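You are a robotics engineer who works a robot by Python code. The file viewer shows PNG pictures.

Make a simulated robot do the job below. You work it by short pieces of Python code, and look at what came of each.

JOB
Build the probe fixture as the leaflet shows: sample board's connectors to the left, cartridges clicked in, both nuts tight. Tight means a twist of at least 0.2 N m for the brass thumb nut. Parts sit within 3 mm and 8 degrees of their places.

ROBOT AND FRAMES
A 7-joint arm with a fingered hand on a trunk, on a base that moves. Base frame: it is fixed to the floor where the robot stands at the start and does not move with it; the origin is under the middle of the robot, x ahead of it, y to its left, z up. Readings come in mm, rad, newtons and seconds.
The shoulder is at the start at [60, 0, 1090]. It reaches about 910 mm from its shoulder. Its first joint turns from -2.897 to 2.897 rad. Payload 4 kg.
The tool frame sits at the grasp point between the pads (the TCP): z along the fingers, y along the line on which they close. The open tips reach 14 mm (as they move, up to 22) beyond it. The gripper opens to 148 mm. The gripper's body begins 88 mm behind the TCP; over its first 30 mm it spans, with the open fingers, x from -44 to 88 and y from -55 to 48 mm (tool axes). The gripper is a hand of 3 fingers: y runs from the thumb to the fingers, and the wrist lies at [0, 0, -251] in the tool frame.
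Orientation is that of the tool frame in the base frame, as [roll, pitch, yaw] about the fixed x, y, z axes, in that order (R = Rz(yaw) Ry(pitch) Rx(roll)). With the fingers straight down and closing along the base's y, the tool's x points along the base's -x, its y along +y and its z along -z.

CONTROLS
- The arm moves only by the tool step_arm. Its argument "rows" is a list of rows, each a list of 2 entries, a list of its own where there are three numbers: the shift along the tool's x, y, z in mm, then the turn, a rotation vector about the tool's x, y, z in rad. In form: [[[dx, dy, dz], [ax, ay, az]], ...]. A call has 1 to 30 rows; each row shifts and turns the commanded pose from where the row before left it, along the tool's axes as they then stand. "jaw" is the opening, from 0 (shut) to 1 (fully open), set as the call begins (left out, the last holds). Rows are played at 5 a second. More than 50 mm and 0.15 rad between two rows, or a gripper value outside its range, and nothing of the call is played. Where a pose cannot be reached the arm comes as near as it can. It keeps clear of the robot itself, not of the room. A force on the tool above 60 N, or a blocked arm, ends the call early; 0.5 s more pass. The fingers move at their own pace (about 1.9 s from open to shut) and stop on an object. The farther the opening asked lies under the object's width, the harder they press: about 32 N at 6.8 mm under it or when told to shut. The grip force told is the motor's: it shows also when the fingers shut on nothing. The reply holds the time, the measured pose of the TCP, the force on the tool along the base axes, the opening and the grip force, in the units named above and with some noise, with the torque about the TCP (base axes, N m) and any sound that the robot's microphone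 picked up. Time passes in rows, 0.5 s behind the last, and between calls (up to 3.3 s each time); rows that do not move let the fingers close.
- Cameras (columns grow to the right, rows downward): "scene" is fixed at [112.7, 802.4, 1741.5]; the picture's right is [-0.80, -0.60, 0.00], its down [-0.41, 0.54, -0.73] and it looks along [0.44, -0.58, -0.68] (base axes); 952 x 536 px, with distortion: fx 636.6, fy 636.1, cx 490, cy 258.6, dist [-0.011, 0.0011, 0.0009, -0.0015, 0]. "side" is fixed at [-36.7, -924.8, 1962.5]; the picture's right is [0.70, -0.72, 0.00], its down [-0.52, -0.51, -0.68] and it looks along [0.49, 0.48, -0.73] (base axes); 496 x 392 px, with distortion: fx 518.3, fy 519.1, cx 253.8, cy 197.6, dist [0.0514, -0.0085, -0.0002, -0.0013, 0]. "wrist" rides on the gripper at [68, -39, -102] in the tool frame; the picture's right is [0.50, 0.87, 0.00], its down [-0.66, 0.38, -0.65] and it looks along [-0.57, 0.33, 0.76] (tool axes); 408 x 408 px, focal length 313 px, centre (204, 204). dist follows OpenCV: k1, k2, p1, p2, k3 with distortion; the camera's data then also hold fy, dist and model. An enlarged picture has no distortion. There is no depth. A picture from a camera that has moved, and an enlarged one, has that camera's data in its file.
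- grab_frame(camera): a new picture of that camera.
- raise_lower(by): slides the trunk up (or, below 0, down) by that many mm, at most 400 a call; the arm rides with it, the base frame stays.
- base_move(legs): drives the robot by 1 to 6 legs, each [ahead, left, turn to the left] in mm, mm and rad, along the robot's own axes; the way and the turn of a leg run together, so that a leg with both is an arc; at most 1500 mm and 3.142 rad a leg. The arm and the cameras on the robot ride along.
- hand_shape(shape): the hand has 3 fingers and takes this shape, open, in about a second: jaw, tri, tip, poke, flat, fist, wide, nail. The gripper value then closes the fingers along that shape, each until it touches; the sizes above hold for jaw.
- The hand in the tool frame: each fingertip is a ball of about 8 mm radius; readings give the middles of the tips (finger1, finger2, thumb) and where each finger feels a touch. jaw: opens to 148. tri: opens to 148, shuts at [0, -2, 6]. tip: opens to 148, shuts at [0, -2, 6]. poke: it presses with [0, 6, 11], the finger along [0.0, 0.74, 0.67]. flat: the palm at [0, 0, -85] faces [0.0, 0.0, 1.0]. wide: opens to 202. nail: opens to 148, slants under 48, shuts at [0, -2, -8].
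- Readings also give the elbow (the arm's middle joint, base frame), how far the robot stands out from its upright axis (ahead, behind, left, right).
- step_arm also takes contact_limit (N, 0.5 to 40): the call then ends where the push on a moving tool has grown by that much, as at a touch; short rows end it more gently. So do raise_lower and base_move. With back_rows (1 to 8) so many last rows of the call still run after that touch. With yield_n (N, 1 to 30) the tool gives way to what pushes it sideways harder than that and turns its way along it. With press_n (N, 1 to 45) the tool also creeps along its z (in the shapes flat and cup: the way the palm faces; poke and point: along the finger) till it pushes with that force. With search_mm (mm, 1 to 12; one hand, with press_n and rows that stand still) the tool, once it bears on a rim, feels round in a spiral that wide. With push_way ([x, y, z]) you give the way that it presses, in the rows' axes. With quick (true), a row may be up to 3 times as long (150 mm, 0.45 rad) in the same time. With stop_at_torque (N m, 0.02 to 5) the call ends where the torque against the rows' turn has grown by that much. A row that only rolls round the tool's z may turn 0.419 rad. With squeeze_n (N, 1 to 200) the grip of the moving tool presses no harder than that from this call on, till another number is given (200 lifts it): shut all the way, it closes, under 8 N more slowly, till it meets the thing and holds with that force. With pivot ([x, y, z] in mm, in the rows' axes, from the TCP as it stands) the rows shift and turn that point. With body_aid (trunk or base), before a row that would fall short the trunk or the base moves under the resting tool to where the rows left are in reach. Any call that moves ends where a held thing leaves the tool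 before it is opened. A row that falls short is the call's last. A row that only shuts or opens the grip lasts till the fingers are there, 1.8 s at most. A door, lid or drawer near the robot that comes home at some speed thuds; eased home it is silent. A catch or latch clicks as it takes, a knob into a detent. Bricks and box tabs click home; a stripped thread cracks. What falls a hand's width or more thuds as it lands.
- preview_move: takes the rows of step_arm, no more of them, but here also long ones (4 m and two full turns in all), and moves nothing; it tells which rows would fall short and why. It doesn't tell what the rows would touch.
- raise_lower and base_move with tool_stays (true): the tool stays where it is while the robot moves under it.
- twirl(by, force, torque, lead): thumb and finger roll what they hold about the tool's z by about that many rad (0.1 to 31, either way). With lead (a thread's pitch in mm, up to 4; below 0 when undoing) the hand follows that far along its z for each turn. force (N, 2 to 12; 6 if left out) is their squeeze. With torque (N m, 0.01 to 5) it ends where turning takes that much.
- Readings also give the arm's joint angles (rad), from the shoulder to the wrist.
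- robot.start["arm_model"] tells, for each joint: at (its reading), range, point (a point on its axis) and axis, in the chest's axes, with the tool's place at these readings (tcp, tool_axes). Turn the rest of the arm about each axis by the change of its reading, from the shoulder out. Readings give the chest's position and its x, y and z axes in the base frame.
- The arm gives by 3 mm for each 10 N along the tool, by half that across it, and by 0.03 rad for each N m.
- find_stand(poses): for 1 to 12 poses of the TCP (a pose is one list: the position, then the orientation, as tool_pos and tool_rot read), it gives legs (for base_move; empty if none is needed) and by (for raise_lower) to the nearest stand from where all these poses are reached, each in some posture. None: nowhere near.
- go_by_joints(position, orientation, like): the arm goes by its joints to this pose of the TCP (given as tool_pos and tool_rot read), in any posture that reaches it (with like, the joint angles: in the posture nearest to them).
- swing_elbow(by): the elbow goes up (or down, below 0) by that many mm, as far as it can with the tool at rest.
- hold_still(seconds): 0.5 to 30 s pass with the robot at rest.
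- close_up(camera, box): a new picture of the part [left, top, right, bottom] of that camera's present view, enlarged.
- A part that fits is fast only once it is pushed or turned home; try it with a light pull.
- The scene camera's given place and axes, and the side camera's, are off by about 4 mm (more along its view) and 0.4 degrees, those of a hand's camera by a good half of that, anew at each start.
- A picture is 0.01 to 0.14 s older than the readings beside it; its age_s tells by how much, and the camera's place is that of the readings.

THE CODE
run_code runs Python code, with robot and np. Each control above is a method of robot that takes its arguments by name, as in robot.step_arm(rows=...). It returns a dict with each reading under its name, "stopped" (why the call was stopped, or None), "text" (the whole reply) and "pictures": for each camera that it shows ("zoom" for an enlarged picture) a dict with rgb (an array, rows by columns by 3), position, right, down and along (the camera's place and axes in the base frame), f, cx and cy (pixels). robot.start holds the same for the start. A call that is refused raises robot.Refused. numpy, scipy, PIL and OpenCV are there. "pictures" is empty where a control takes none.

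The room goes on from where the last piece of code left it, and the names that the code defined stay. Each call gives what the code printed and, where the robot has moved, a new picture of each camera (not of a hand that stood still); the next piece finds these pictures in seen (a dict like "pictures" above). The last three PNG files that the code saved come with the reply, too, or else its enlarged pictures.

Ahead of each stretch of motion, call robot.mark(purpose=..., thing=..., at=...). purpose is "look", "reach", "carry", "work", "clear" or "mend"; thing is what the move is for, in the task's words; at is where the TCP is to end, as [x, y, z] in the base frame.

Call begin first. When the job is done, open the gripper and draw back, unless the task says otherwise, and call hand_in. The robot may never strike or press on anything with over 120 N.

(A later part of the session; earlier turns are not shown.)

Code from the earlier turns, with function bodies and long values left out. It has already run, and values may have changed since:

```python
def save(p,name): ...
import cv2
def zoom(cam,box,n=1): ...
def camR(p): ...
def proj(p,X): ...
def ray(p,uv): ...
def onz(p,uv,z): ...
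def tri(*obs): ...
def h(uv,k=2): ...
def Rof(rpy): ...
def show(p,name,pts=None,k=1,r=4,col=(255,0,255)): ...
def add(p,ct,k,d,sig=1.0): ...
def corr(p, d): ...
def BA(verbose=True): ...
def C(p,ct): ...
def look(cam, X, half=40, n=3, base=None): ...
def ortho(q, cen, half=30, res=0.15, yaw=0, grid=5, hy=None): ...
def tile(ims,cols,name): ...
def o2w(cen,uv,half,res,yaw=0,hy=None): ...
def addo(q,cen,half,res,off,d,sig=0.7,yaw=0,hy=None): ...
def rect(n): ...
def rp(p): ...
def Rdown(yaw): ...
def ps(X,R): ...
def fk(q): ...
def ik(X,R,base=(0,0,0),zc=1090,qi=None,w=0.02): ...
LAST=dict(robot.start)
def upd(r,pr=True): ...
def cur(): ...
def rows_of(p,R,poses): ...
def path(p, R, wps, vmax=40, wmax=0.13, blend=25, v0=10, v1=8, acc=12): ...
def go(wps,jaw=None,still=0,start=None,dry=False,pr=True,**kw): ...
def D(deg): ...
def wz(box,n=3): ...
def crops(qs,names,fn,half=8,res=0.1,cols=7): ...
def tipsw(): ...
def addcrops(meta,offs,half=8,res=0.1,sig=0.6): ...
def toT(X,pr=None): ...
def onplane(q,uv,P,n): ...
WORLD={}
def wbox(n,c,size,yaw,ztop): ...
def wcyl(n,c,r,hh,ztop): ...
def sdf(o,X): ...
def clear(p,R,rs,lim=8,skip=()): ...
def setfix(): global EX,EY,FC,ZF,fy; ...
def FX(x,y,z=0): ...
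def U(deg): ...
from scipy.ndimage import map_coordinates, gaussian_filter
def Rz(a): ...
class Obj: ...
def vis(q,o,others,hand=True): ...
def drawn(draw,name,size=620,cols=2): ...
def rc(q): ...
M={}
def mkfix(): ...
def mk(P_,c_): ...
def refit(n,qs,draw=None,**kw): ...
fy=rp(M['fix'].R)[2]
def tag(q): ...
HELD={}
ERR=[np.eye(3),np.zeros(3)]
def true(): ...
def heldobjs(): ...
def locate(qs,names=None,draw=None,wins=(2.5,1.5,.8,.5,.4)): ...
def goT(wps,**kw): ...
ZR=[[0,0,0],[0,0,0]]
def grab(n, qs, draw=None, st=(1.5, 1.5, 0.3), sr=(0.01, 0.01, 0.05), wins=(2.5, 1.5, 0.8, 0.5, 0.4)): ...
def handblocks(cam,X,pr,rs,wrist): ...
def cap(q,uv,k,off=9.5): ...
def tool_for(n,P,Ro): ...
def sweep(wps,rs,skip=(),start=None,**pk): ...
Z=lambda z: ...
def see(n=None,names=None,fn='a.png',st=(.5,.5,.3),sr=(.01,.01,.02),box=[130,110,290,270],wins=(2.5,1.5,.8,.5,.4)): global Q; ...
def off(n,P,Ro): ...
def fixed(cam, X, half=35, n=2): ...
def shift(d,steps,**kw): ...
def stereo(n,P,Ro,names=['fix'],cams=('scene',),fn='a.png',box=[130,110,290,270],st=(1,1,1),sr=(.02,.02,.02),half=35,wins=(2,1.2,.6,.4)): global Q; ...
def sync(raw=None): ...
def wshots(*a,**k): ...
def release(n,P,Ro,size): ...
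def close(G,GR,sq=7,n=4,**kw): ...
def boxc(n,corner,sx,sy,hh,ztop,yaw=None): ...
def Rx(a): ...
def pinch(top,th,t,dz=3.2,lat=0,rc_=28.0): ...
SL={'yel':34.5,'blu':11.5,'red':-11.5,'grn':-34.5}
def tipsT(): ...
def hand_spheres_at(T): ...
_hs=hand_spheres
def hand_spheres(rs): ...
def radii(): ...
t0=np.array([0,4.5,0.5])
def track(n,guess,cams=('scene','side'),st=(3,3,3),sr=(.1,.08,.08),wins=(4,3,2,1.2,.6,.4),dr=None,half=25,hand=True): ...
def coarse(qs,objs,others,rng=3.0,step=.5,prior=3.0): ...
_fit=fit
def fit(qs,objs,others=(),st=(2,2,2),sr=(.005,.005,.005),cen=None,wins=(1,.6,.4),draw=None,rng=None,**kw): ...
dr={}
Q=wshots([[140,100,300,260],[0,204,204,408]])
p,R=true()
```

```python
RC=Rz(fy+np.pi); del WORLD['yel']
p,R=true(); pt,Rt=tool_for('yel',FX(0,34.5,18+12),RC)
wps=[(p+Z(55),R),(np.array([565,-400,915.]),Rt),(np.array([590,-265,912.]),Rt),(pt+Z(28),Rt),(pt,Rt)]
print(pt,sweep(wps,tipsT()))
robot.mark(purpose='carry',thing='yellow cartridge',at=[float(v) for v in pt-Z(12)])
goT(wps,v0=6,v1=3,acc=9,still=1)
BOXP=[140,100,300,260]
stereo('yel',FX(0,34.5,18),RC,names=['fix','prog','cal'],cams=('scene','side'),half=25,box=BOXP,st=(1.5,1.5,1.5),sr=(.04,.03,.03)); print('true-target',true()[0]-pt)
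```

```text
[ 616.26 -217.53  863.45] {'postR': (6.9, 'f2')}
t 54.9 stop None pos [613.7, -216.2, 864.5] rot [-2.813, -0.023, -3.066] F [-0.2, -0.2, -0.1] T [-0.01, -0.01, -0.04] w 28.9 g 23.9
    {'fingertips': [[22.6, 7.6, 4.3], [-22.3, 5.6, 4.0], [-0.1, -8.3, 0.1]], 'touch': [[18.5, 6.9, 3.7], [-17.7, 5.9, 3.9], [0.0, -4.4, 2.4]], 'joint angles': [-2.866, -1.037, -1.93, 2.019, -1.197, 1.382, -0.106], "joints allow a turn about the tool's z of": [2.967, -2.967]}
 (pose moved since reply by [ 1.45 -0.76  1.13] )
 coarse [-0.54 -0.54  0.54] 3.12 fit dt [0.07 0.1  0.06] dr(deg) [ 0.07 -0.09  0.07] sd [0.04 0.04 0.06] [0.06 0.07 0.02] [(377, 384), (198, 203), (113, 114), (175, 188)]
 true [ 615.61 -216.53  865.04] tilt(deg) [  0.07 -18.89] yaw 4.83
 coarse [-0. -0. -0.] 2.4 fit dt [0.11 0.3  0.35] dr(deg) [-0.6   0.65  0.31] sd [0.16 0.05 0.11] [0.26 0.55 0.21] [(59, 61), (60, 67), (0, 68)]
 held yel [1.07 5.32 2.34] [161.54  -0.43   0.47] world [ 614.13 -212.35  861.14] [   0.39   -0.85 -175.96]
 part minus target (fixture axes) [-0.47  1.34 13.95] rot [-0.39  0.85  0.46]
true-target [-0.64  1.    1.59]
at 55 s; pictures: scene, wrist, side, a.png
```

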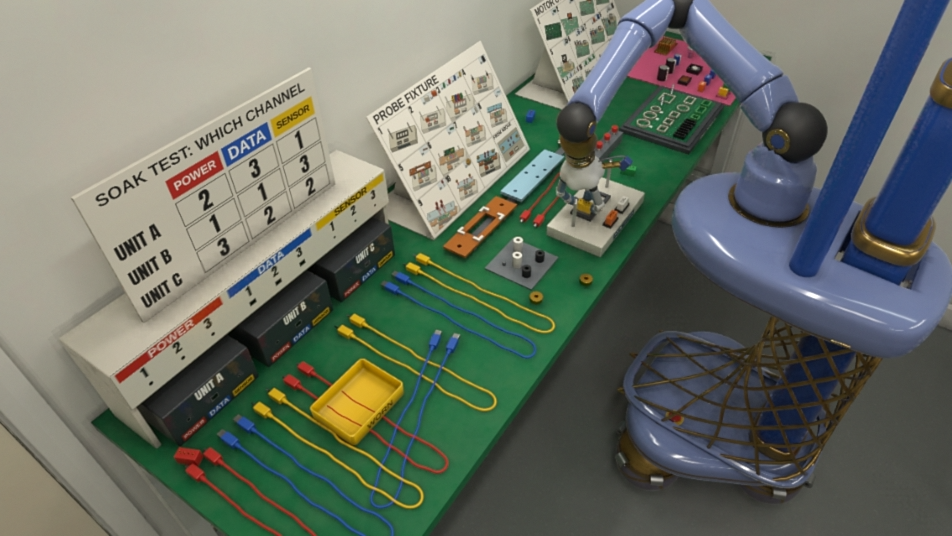

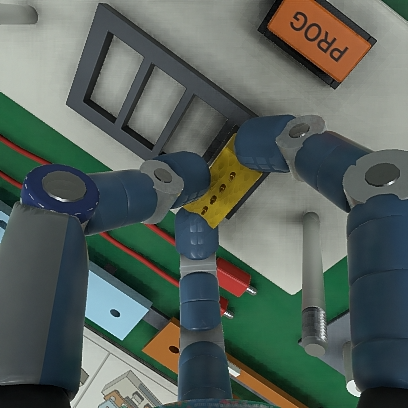

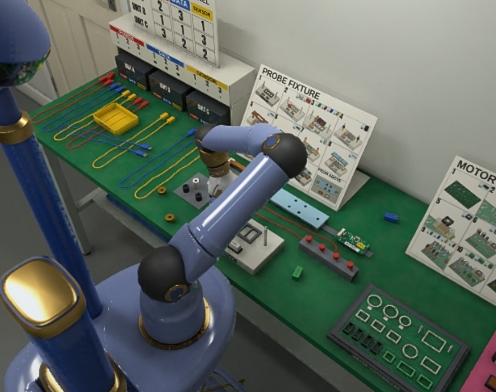

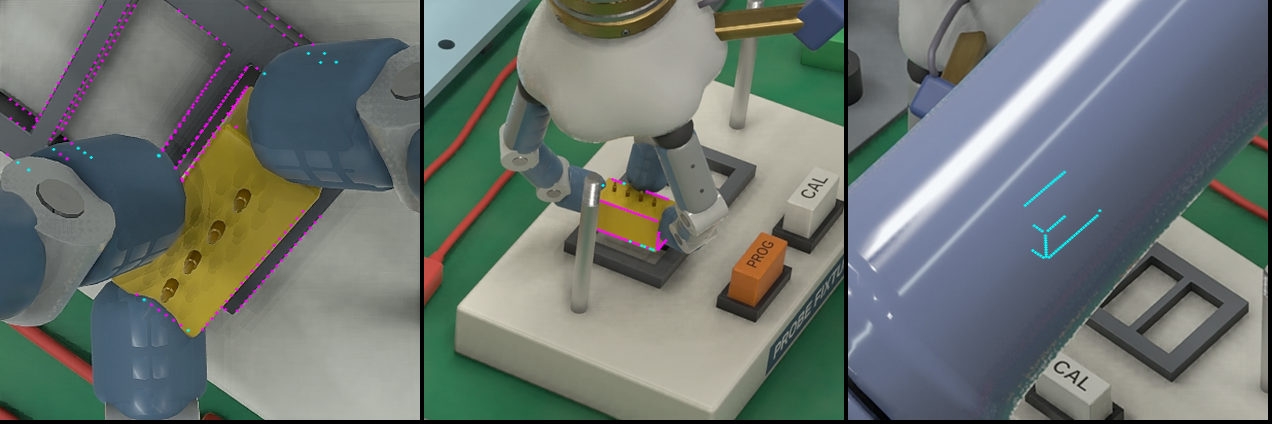

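```python
def wire(q,o,im,k,col=(255,0,255),hidden=True):
    X,T=o.samples(np.array(q['position']),.6)
    if len(X):
        m=~o.blocks(np.array(q['position']),X)
        for u in proj(q,X[m]): cv2.circle(im,(int(u[0]*k*16-8),int(u[1]*k*16-8)),8,col,-1,cv2.LINE_AA,4)
def over(qs,objs,fn='a.png',size=630,pts=None):
    ims=[]
    for q in qs:
        k=size/q['rgb'].shape[0]; im=cv2.resize(np.asarray(q['rgb']),None,fx=k,fy=k,interpolation=cv2.INTER_CUBIC); im=(255*(im/255.)**.75).astype('uint8')
        for o in objs: wire(q,o,im,k)
        if pts is not None:
            for u in proj(q,pts): cv2.circle(im,(int(u[0]*k*16-8),int(u[1]*k*16-8)),20,(0,255,255),-1,cv2.LINE_AA,4)
        if im.shape[1]>size: c0=(im.shape[1]-size)//2; im=im[:,c0:c0+size]
        ims.append(im)
    tile(ims,2,fn)
def crop(q,X,half):
    uv=proj(q,X)[0]; r_=int(half*q['f']/np.linalg.norm(np.array(X)-q['position'])); u0=int(max(0,uv[0]-r_)); v0=int(max(0,uv[1]-r_))
    q=dict(q); q['rgb']=q['rgb'][v0:v0+2*r_,u0:u0+2*r_]; q['cx']-=u0; q['cy']-=v0; return q
o=heldobjs()['yel']; PINS=np.array([[x,0,z] for x in(-10.5,-3.5,3.5,10.5) for z in(0,5)])
qw=tag(wz([165,125,280,240])); qs=crop(fixed('scene',true()[0],25,4),o.p-Z(8),32)
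over([qw,qs],[o],pts=o.p+PINS@o.R.T)
```

```text
at 55 s; pictures: a.png
```

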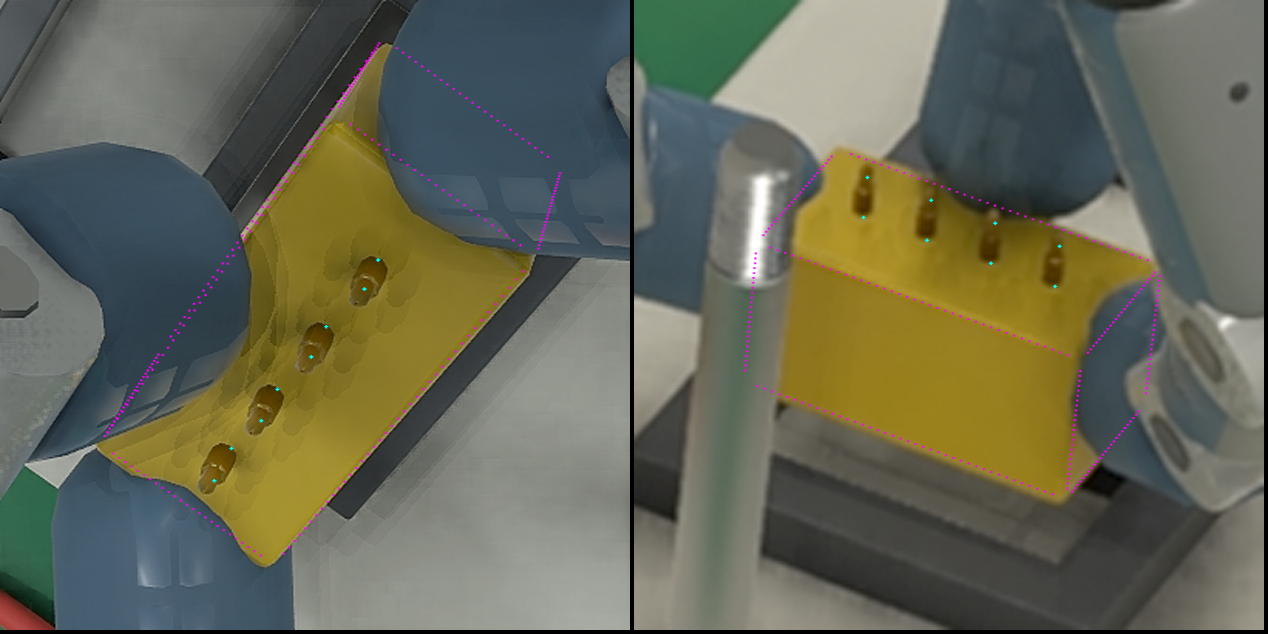

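```python
def cart(p,R):
    o=Obj(p,R).box([0,0,-9.3],[36,18,18.6],bev=.7)
    for x in(-10.5,-3.5,3.5,10.5): o.cyl([x,0],1.0,0,3.0,top=False,bot=True,sil=True); o.cyl([x,0],.6,3,5.5,False,False,False)
    return o
for n in SL: M[n]=cart(M[n].p,M[n].R)
for n in('prog','cal'): M[n]=Obj(M[n].p,M[n].R).box([0,0,-11.3],[32,14,22.6],bev=.5,which='nobottom')
def handblocks(cam,X,pr,rs,wrist):
    s=hand_spheres(rs)
    if wrist: s=s[s[:,4]<3]
    Cc=pr[0]+s[:,:3]@pr[1].T; d=X-cam; L=np.linalg.norm(d,axis=1); u=d/L[:,None]
    t=u@(Cc-cam).T; dist=np.linalg.norm(cam+t[:,:,None]*u[:,None,:]-Cc[None],axis=2)
    return ((dist<s[:,3]+1.4)&(t<L[:,None]-1)&(t>0)).any(1)
HELD['yel']=(HELD['yel'][0]+[-.5,.2,-.5],HELD['yel'][1])
grab('yel',[qw,qs],None,st=(1,1,1),sr=(.03,.02,.02),wins=(.8,.5,.3,.3)); o=heldobjs()['yel']; over([qw,qs],[o],pts=o.p+PINS@o.R.T); off('yel',FX(0,34.5,18.6),RC)
```

```text
coarse [ 0.   -0.36  0.36] 3.51 fit dt [-0.16 -0.08  0.23] dr(deg) [-0.03  0.79 -0.56] sd [0.05 0.02 0.08] [0.16 0.34 0.13] [(119, 126), (97, 133)]
 held yel [0.78 4.93 1.43] [161.51   0.49   0.75] world [ 614.45 -212.4   862.12] [   0.37   -1.64 -176.52]
 part minus target (fixture axes) [-0.16  1.26 14.33] rot [-0.37  1.64 -0.1 ]
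at 55 s; pictures: a.png
```

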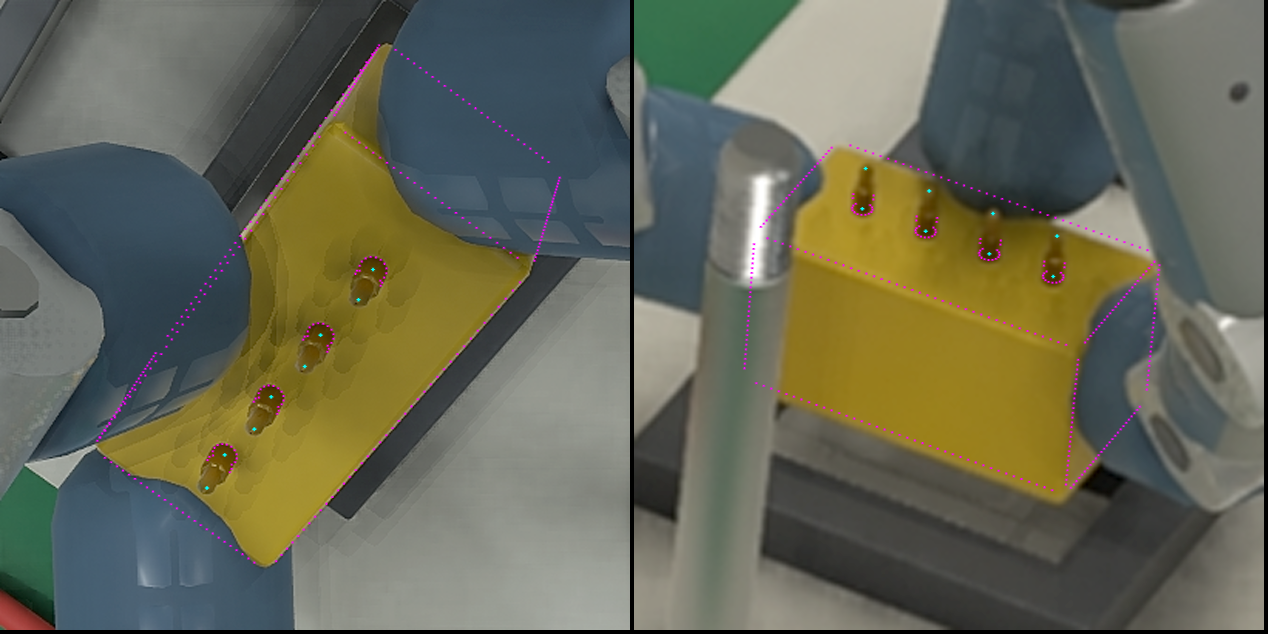

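```python
HELD['yel']=(HELD['yel'][0]+[0.1,0.1,0.4],Rof(np.radians([161.5,0,0.6])))
pt,Rt=tool_for('yel',FX(0,34.5,18.6+9),RC)
goT([(pt,Rt),(pt-Z(10),Rt)],vmax=2.5,v0=2.5,v1=2,blend=1,contact_limit=5)
def stereo2(n,P,Ro,names,box=None,cams=('scene',),half=32,st=(1.5,1.5,1.5),sr=(.04,.03,.03),pts=None,fn='a.png'):
    global Q,QS
    Q=wshots(([0,0,204,204],[204,0,408,204],[0,204,204,408],[204,204,408,408],box or BOXP)); locate(Q,names,wins=(1,.6,.4))
    o=heldobjs()[n]; QS=[Q[-1]]+[crop(fixed(c,ERR[0]@o.p+ERR[1]-Z(8),half*.8,3),o.p-Z(8),half) for c in cams]
    grab(n,QS,None,st=st,sr=sr,wins=(1,.6,.4,.3)); o=heldobjs()[n]; over(QS,[o],fn,630 if len(QS)<3 else 500); off(n,P,Ro)
stereo2('yel',FX(0,34.5,18.6),RC,['fix','prog','cal'])
```

```text
t 57.0 stop stopped in row 7: the force on the tool changed by as much as was asked; the commanded pose now lies on the row's line, as far along as the tool got pos [613.9, -218.8, 852.7] rot [-2.822, -0.002, -3.066] F [0.3, -1.5, 1.3] T [-0.04, 0.03, 0.02] w 29.7 g 23.5
    {'fingertips': [[22.6, 7.6, 4.3], [-22.3, 5.6, 4.0], [0.2, -9.0, -0.1]], 'touch': [[18.8, 7.1, 4.7], [-17.7, 5.6, 4.2], [0.7, -4.1, 2.6]], 'joint angles': [-2.859, -1.073, -1.93, 2.04, -1.257, 1.377, -0.063], "joints allow a turn about the tool's z of": [2.967, -2.967], 'stopped in row 7': "the force on the tool changed by as much as was asked; the commanded pose now lies on the row's line, as far along as the tool got"}
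 (pose moved since reply by [1.69 1.2  0.32] )
 coarse [ 0.54 -0.54  0.54] 3.03 fit dt [-0.11  0.28  0.02] dr(deg) [-0.11  0.02  0.04] sd [0.02 0.03 0.04] [0.05 0.06 0.02] [(356, 364), (187, 190), (120, 121), (161, 170)]
 true [ 615.16 -217.34  852.46] tilt(deg) [  1.32 -18.25] yaw 4.38
 coarse [ 0.54 -0.   -0.  ] 3.5 fit dt [-0.2  -0.12  0.47] dr(deg) [-0.38  0.49 -0.13] sd [0.05 0.03 0.08] [0.22 0.38 0.15] [(117, 123), (96, 109)]
 held yel [0.55 4.74 1.43] [161.85   0.53   0.56] world [ 614.3  -213.34  849.62] [   0.15   -0.37 -176.33]
 part minus target (fixture axes) [-0.36  0.33  1.83] rot [-0.15  0.37  0.09]
at 57 s; pictures: scene, wrist, side, a.png
```

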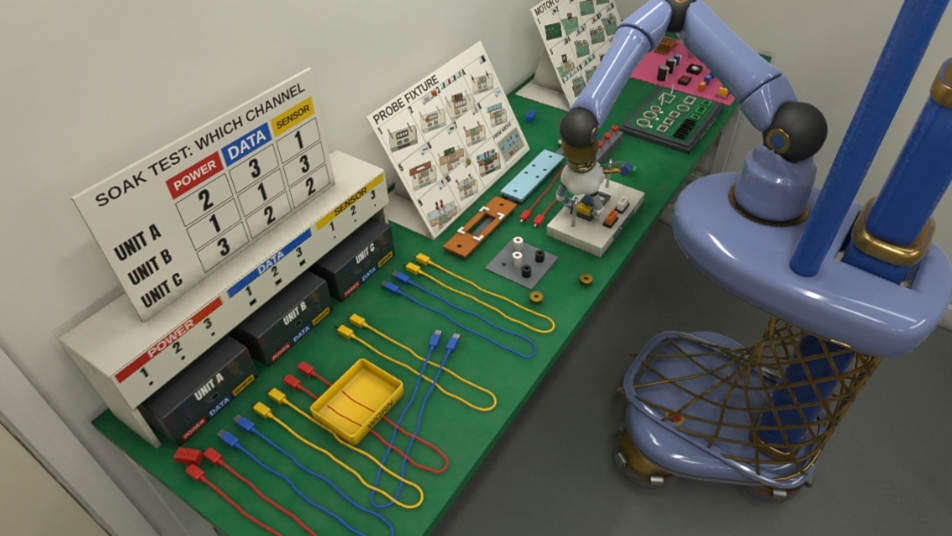

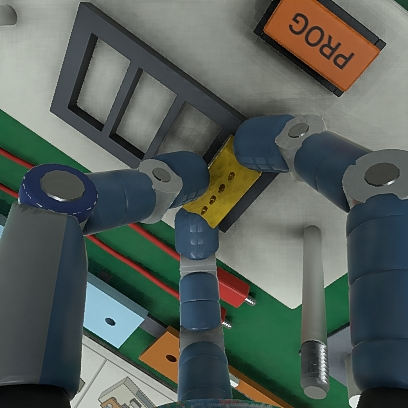

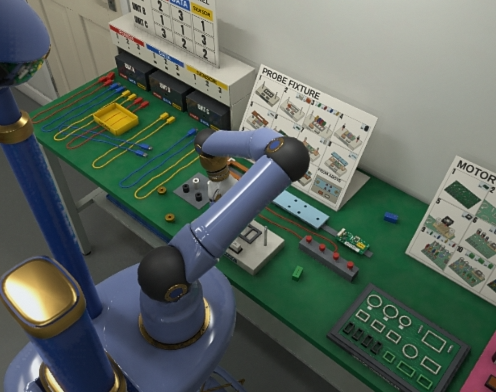

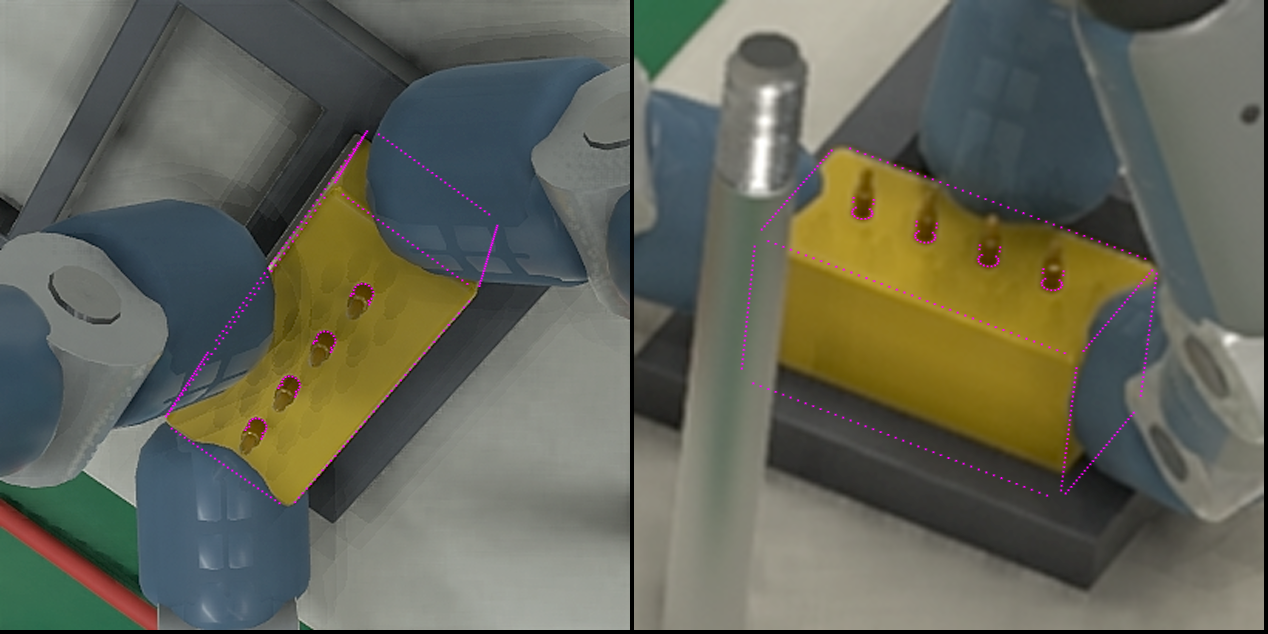

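```python
def press(N,n=7,**kw):
    p,R=true(); return upd(robot.step_arm(rows=[ZR]*n,press_n=N,push_way=[float(v) for v in R.T@[0,0,-1]],**kw))
robot.mark(purpose='work',thing='yellow cartridge',at=[float(v) for v in true()[0]-Z(2)])
press(14)
stereo2('yel',FX(0,34.5,18.6),RC,['fix','prog','cal'])
```

```text
t 58.6 stop None pos [614.6, -218.4, 851.3] rot [-2.823, -0.001, -3.064] F [0.5, -0.3, 15.1] T [0.04, 0.09, 0.02] w 30.2 g 23.5
    {'mean force': [1.15, -0.27, 11.76], 'fingertips': [[22.1, 5.4, 3.9], [-22.2, 4.7, 3.7], [0.2, -9.0, -0.1]], 'touch': [[18.1, 7.4, 6.4], [-18.7, 5.8, 5.1], [0.4, -4.8, 3.3]], 'joint angles': [-2.861, -1.077, -1.932, 2.04, -1.26, 1.375, -0.065], "joints allow a turn about the tool's z of": [2.967, -2.967]}
 (pose moved since reply by [-0.24  0.69  0.39] )
 coarse [-0.54 -0.54 -0.  ] 3.08 fit dt [-0.05 -0.22 -0.02] dr(deg) [-0.05  0.03  0.  ] sd [0.02 0.03 0.04] [0.05 0.06 0.03] [(355, 362), (160, 161), (121, 122), (135, 141)]
 true [ 614.95 -216.96  851.71] tilt(deg) [  1.39 -18.16] yaw 4.41
 coarse [-0.   -0.54  0.54] 3.57 fit dt [ 0.19  0.11 -0.04] dr(deg) [-0.01 -0.03 -0.09] sd [0.06 0.03 0.08] [0.22 0.39 0.16] [(111, 115), (99, 109)]
 held yel [0.4  4.17 1.09] [161.86   0.52   0.66] world [ 614.28 -213.39  849.37] [   0.07   -0.28 -176.38]
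 part minus target (fixture axes) [-0.39  0.29  1.58] rot [-0.07  0.28  0.04]
at 59 s; pictures: scene, wrist, side, a.png
```

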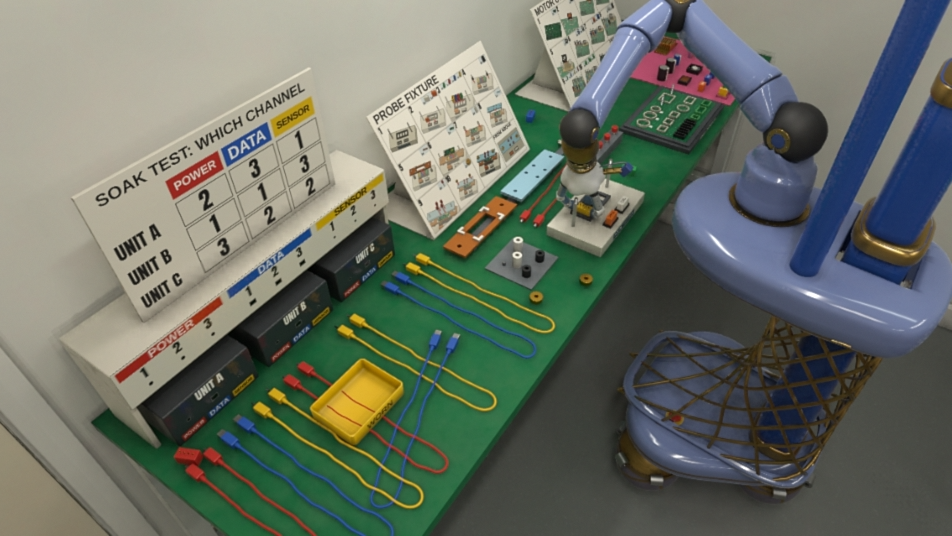

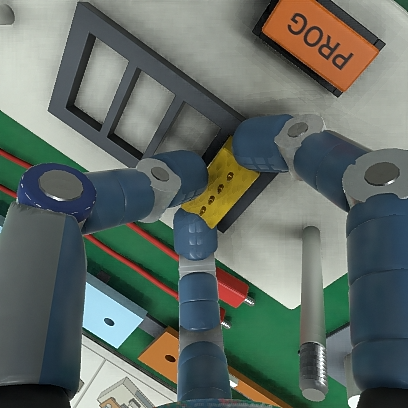

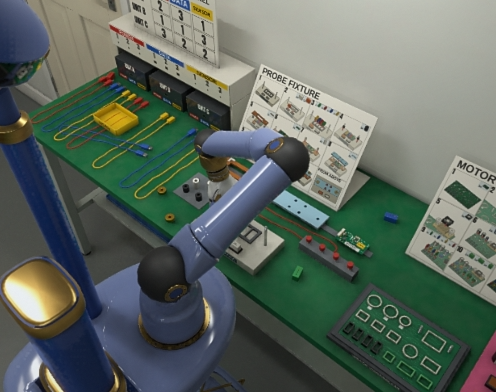

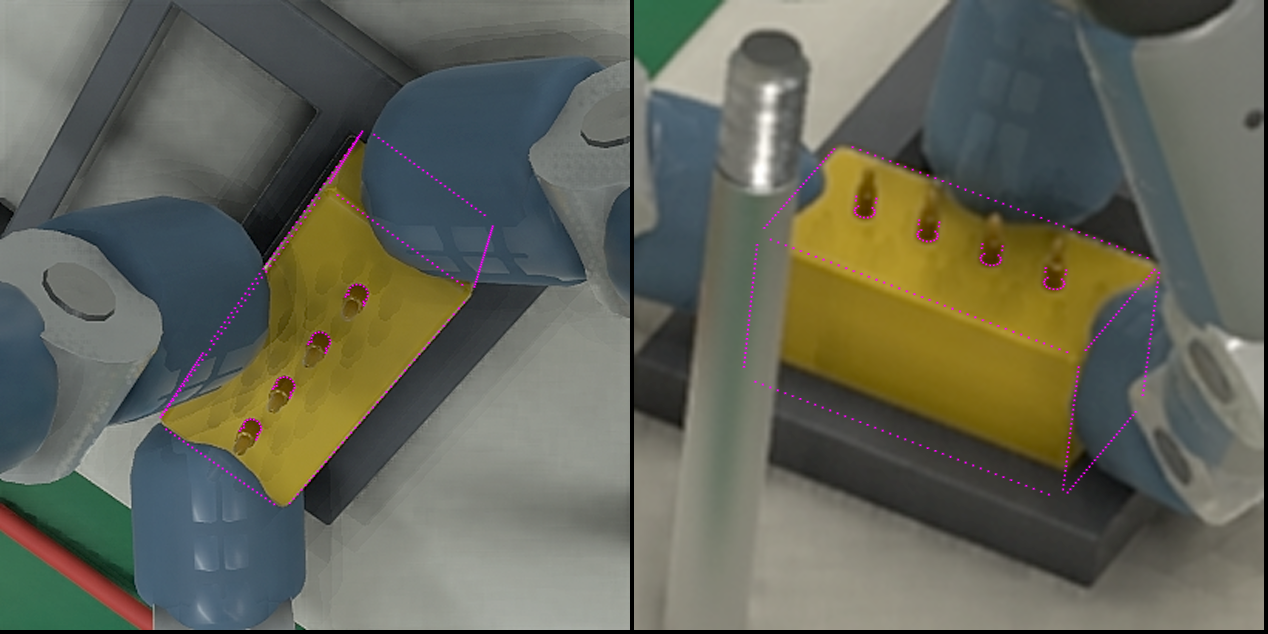

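```python
press(24,6)
stereo2('yel',FX(0,34.5,18.6),RC,['fix','prog','cal'])
```

```text
t 60.0 stop None pos [612.5, -216.7, 851.2] rot [-2.823, 0.001, -3.064] F [2.2, 0.0, 24.5] T [0.08, 0.02, 0.02] w 30.5 g 23.7
    {'mean force': [1.43, 0.79, 22.13], 'fingertips': [[23.4, 5.0, 3.7], [-22.3, 4.3, 4.1], [-0.1, -9.6, 0.0]], 'touch': [[16.7, 5.9, 5.9], [-18.1, 5.0, 6.2], [-0.1, -6.2, 2.7]], 'joint angles': [-2.864, -1.079, -1.934, 2.04, -1.264, 1.374, -0.059], "joints allow a turn about the tool's z of": [2.967, -2.967]}
 (pose moved since reply by [0.32 0.18 0.85] )
 coarse [-2.14 -0.54  1.61] 2.95 fit dt [ 0.29 -0.08 -0.41] dr(deg) [-0.05  0.02 -0.06] sd [0.02 0.02 0.04] [0.05 0.07 0.03] [(356, 363), (171, 173), (120, 121), (150, 161)]
 true [ 614.67 -215.89  850.86] tilt(deg) [  1.49 -18.11] yaw 4.35
 coarse [-0.   -1.07  0.54] 3.44 fit dt [0.23 0.16 0.  ] dr(deg) [-0.63  0.68  0.22] sd [0.06 0.03 0.08] [0.21 0.39 0.15] [(118, 124), (105, 112)]
 held yel [0.24 3.12 0.87] [162.44   1.13   0.23] world [ 614.22 -213.23  849.05] [   0.61   -0.88 -176.18]
 part minus target (fixture axes) [-0.43  0.45  1.27] rot [-0.61  0.88  0.24]
at 60 s; pictures: scene, wrist, side, a.png
```

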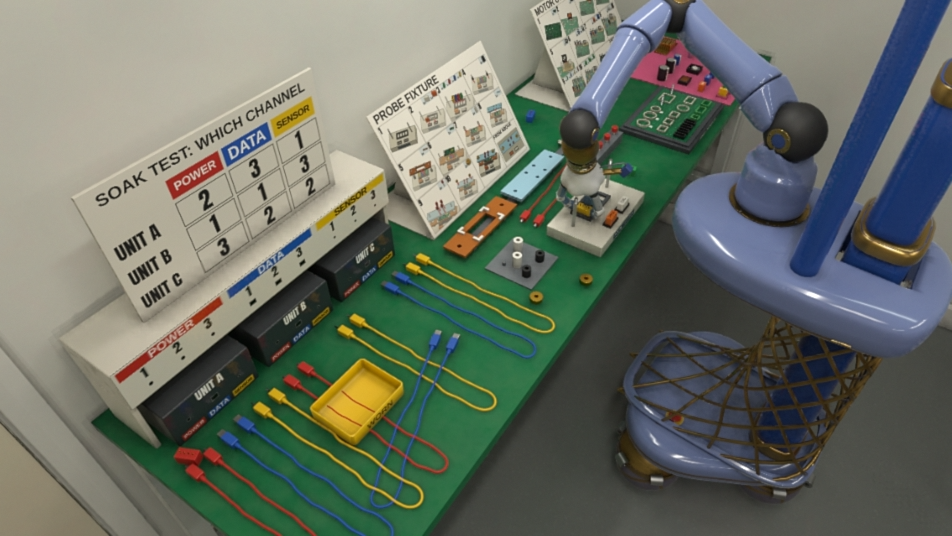

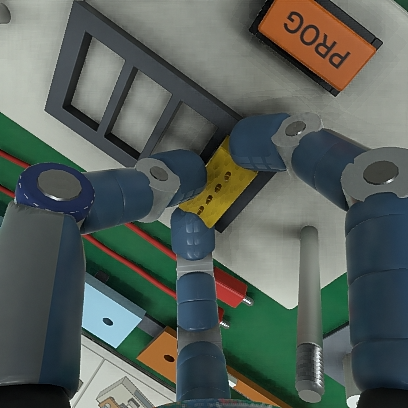

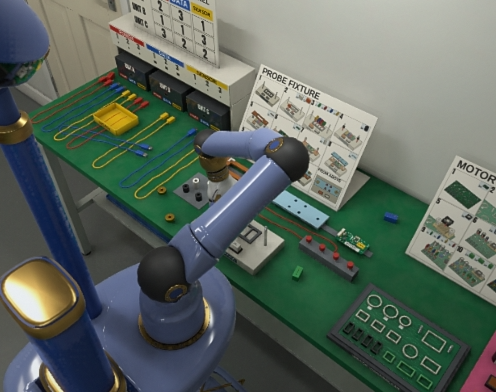

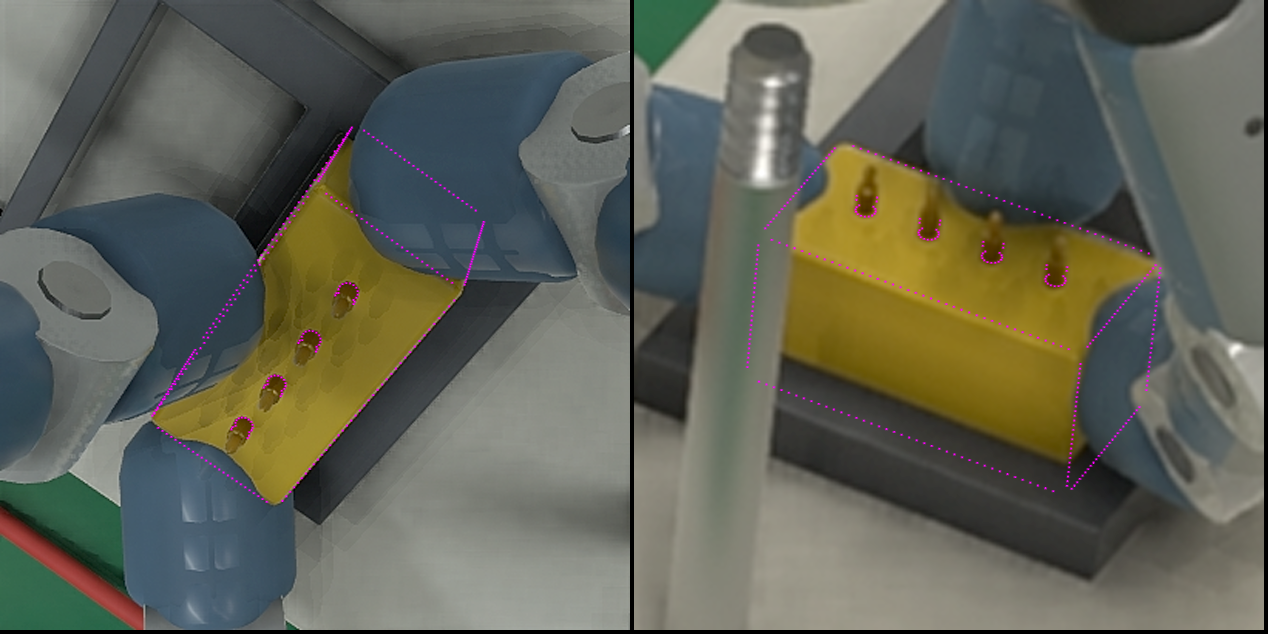

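```python
press(33,6)
stereo2('yel',FX(0,34.5,18.6),RC,['fix','prog','cal'])
```

```text
t 61.4 stop None pos [612.5, -216.4, 850.7] rot [-2.823, 0.001, -3.064] F [1.5, 1.3, 32.7] T [0.08, 0.05, 0.01] w 30.7 g 24.0
    {'mean force': [1.5, 1.22, 30.82], 'fingertips': [[22.5, 3.8, 2.5], [-21.3, 3.7, 3.5], [-0.1, -9.6, 0.0]], 'touch': [[17.9, 5.2, 7.0], [-18.3, 5.0, 7.2], [-0.1, -6.6, 2.8]], 'joint angles': [-2.864, -1.079, -1.936, 2.039, -1.265, 1.372, -0.058], "joints allow a turn about the tool's z of": [2.967, -2.967]}
 (pose moved since reply by [0.33 0.16 0.92] )
 coarse [-2.14 -0.54  1.61] 2.94 fit dt [ 0.29 -0.12 -0.37] dr(deg) [-0.05  0.   -0.06] sd [0.02 0.03 0.04] [0.05 0.06 0.03] [(352, 362), (146, 148), (122, 122), (128, 136)]
 true [ 614.68 -215.58  850.39] tilt(deg) [  1.54 -18.08] yaw 4.35
 coarse [-0.   -0.54 -0.  ] 3.49 fit dt [-0.    0.21  0.24] dr(deg) [ 0.11 -0.09 -0.09] sd [0.06 0.03 0.08] [0.22 0.41 0.16] [(116, 120), (97, 107)]
 held yel [0.27 2.73 0.75] [162.33   1.07   0.35] world [ 614.23 -213.24  848.82] [   0.48   -0.73 -176.26]
 part minus target (fixture axes) [-0.43  0.44  1.04] rot [-0.48  0.73  0.16]
at 61 s; pictures: scene, wrist, side, a.png
```

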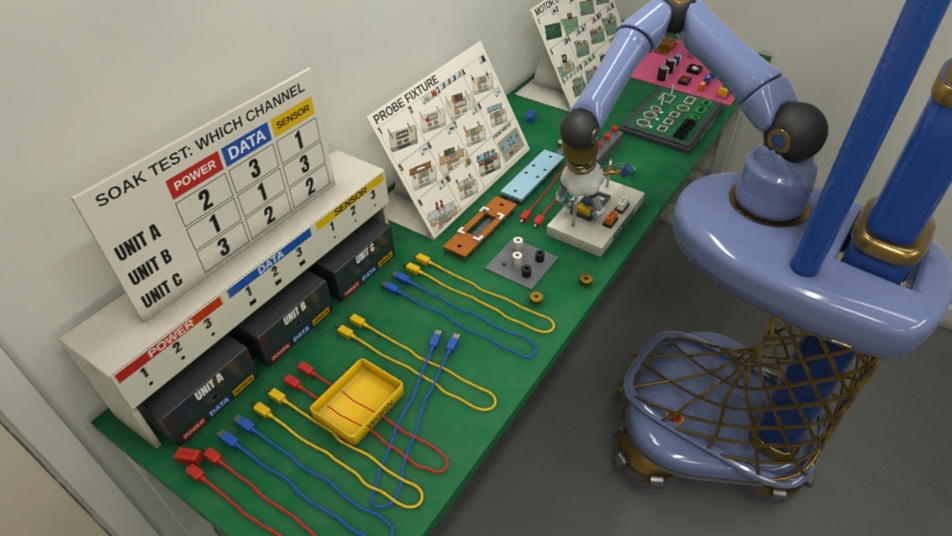

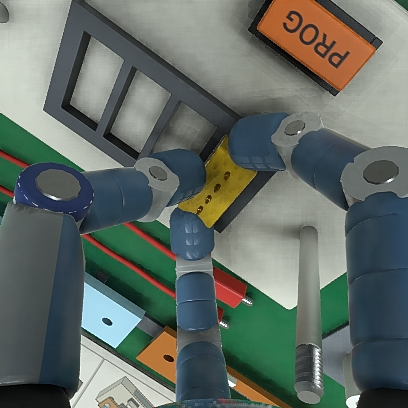

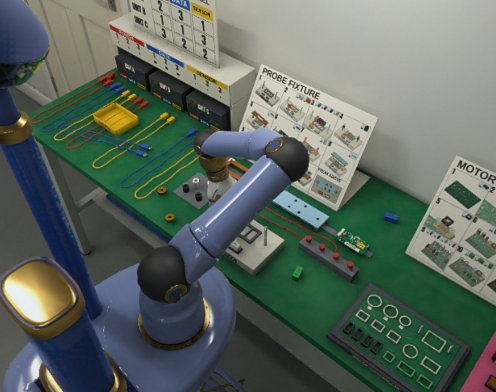

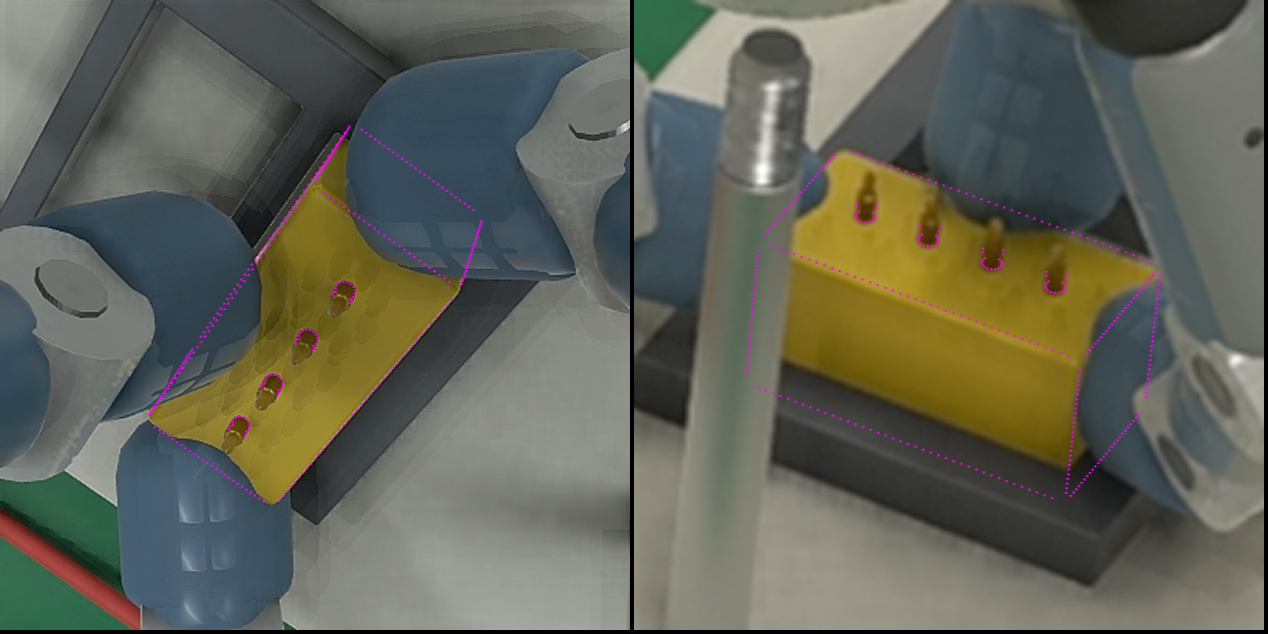

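```python
r=shift([0.1,0,10.0],4,still=1)
r=shift([0,0,3.0],3,still=2,contact_limit=8)
stereo2('yel',FX(0,34.5,18.6),RC,['fix','prog','cal'])
```

```text
t 62.7 stop None pos [614.5, -217.5, 850.5] rot [-2.822, -0.002, -3.067] F [0.5, 1.4, 3.1] T [0.01, -0.04, -0.02] w 29.2 g 24.5
    {'fingertips': [[24.0, 6.0, 3.8], [-21.5, 3.9, 3.9], [0.3, -9.4, -0.5]], 'touch': [[17.9, 6.1, 4.9], [-17.0, 4.9, 4.8], [0.5, -4.8, 2.5]], 'joint angles': [-2.852, -1.089, -1.916, 2.044, -1.271, 1.393, -0.056], "joints allow a turn about the tool's z of": [2.967, -2.967]}
t 63.9 stop None pos [615.2, -217.8, 853.9] rot [-2.82, -0.002, -3.067] F [0.7, 0.2, 0.2] T [0.01, 0.01, 0.0] w 29.7 g 24.0
    {'mean force': [0.28, 0.25, -0.14], 'fingertips': [[23.0, 5.0, 4.1], [-21.5, 3.9, 3.9], [0.3, -9.4, -0.5]], 'touch': [[18.4, 4.8, 4.0], [-17.6, 4.8, 4.3], [0.4, -4.5, 3.0]], 'joint angles': [-2.852, -1.089, -1.915, 2.042, -1.267, 1.395, -0.058], "joints allow a turn about the tool's z of": [2.967, -2.967]}
 (pose moved since reply by [-1.14  1.15 -0.74] )
 coarse [-1.07  0.54  0.54] 3.2 fit dt [ 0.09 -0.17 -0.18] dr(deg) [-0.03  0.03 -0.03] sd [0.02 0.03 0.05] [0.05 0.07 0.03] [(356, 363), (160, 163), (121, 121), (134, 143)]
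 true [ 615.04 -217.02  852.81] tilt(deg) [  1.36 -18.25] yaw 4.36
 coarse [-0.    0.54 -1.07] 3.4 fit dt [-0.15  0.23  0.15] dr(deg) [ 1.79  0.07 -0.23] sd [0.06 0.03 0.08] [0.5  0.38 0.16] [(108, 111), (107, 110)]
 held yel [0.36 3.76 1.38] [160.55   1.09   0.55] world [ 614.44 -213.92  850.32] [  -1.15   -0.87 -176.51]
 part minus target (fixture axes) [-0.25 -0.25  2.53] rot [ 1.15  0.87 -0.1 ]
at 64 s; pictures: scene, wrist, side, a.png
```

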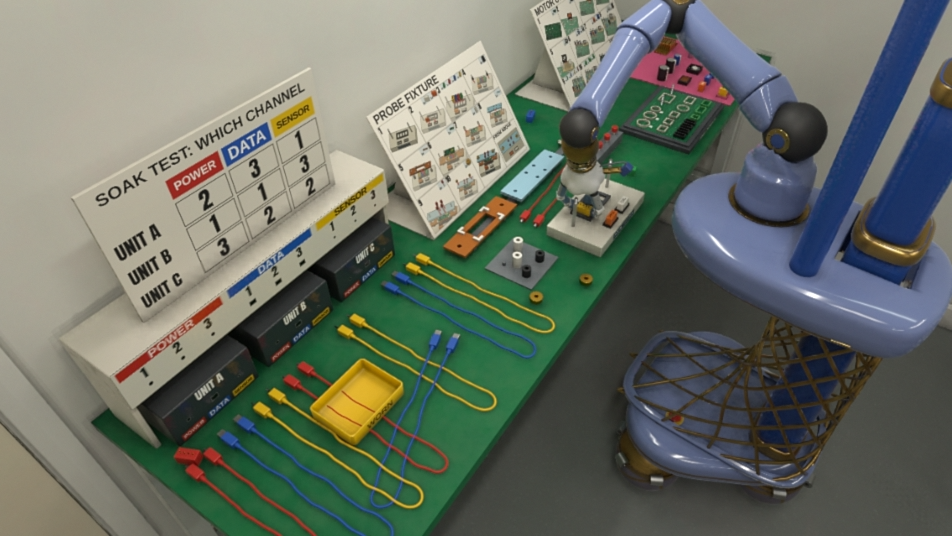

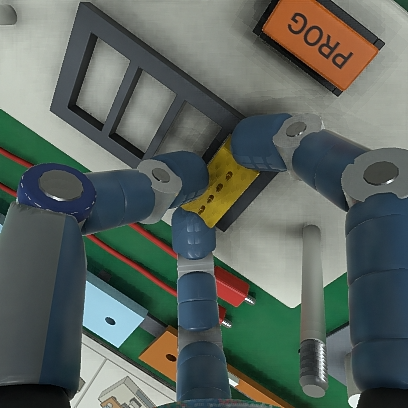

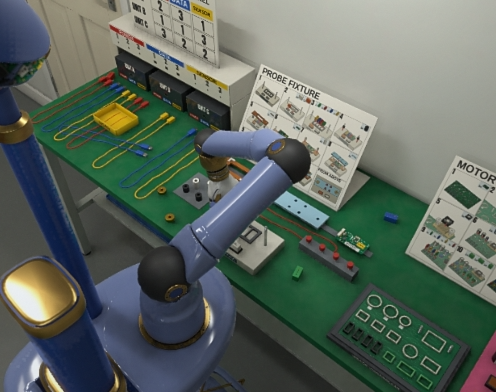

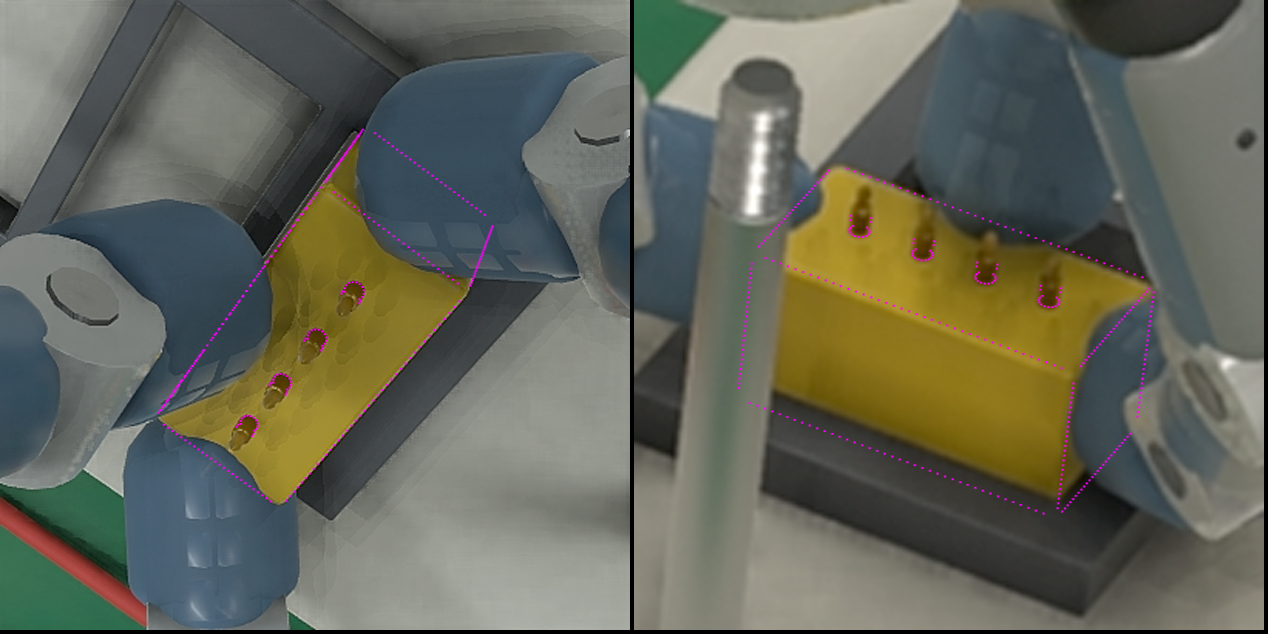

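```python
def br(im,g=.6): return (255*(im/255.)**g).astype('uint8')
a=wz([40,0,200,160],4); b=wz([90,50,170,130],4)
tile([cv2.resize(br(a['rgb']),(630,630),interpolation=cv2.INTER_CUBIC),cv2.resize(br(b['rgb']),(630,630),interpolation=cv2.INTER_CUBIC)],2,'a.png')
c=zoom('scene',[400,62,520,130],6); d=zoom('side',[280,90,362,155],6)
c1=c['rgb'][100:420,330:650]; 
tile([cv2.resize(c1,(630,630),interpolation=cv2.INTER_LANCZOS4),cv2.resize(d['rgb'][20:340,60:380],(630,630),interpolation=cv2.INTER_LANCZOS4)],2,'b.png')
for n in('prog','cal'):
    q=look('scene',M[n].p,25); Rd,t=fit([q],[M[n]],[],st=(.2,.2,2),sr=(.01,.01,.01),wins=(1.2,.6,.4),rng=.01); print(n,Rd@M[n].p+t-FX(-64,30 if n=='prog' else -30))
```

```text
coarse [-0. -0. -0.] 2.82 fit dt [-0.22 -0.09 -0.32] dr(deg) [-0.1  -0.37  0.7 ] sd [0.11 0.19 0.23] [0.45 0.45 0.3 ] [(82, 95)]
prog [-0.22 -0.09 22.28]
 coarse [-0. -0.  0.] 2.55 fit dt [ 0.05  0.02 -0.16] dr(deg) [-0.25  0.07  0.65] sd [0.11 0.19 0.23] [0.46 0.44 0.29] [(91, 95)]
cal [ 0.05  0.02 22.44]
at 64 s; pictures: a.png, b.png
```

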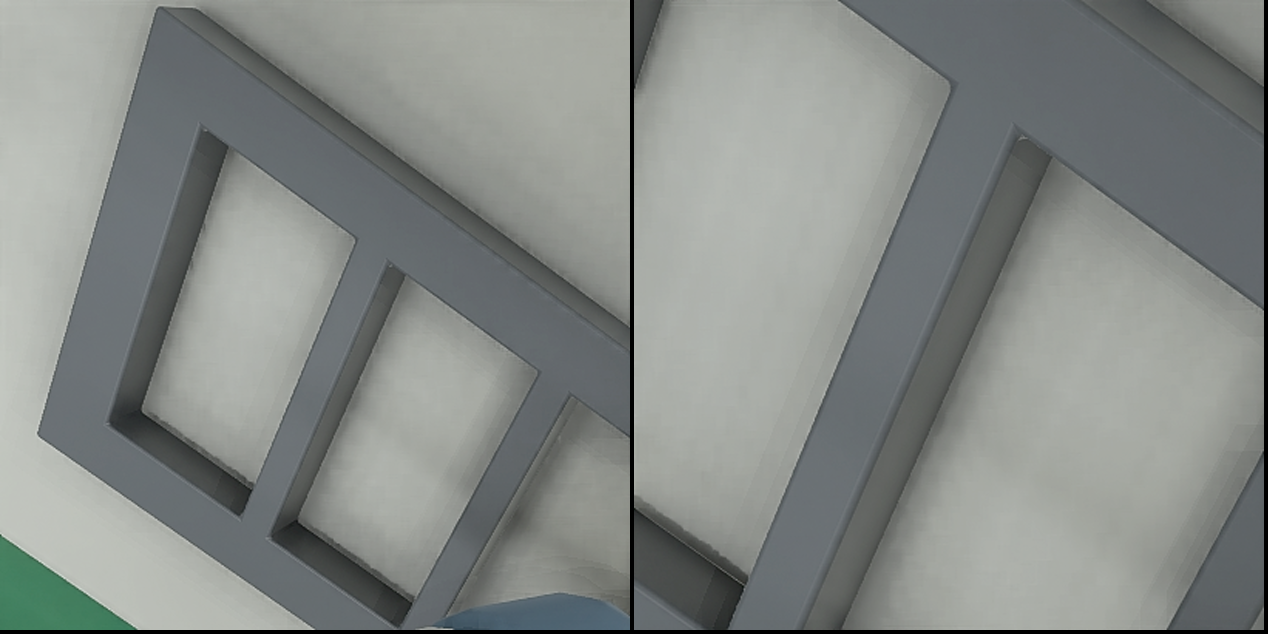

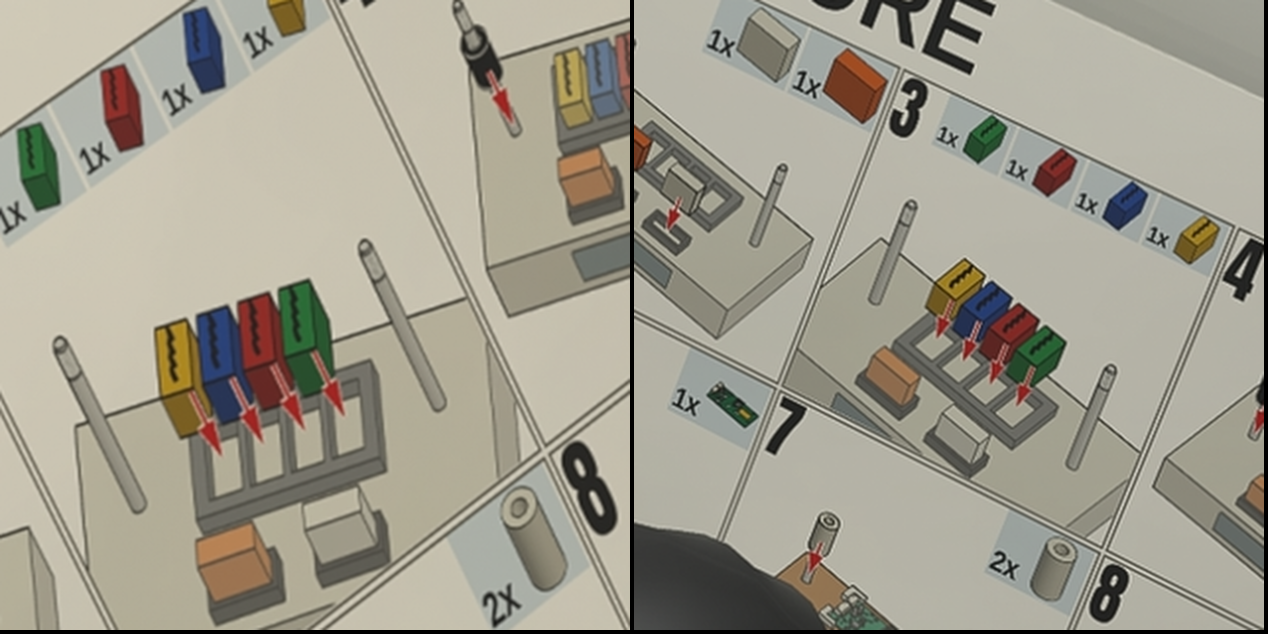

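```python
HELD['yel']=(HELD['yel'][0],Rof(np.radians([161.0,0.6,0.55])))
pt,Rt=tool_for('yel',FX(0.1,-0.1,18.6+2.3),RC)
goT([(pt,Rt)],vmax=2,v0=2,v1=2,still=1)
stereo2('yel',FX(0,34.5,18.6),RC,['fix','prog','cal']) if False else None
```

```text
t 68.1 stop None pos [617.6, -252.9, 852.0] rot [-2.812, 0.004, -3.07] F [0.5, 0.8, 0.7] T [0.06, -0.02, 0.01] w 29.0 g 23.7
    {'fingertips': [[22.0, 3.7, 4.1], [-22.2, 3.4, 2.5], [-0.6, -6.1, -2.3]], 'touch': [[19.5, 4.1, 3.3], [-17.5, 3.1, 3.1], [0.4, -1.7, -5.8]], 'joint angles': [-2.758, -1.063, -1.916, 2.107, -1.293, 1.372, -0.084], "joints allow a turn about the tool's z of": [3.142, -2.967]}
at 68 s; pictures: scene, wrist, side
```

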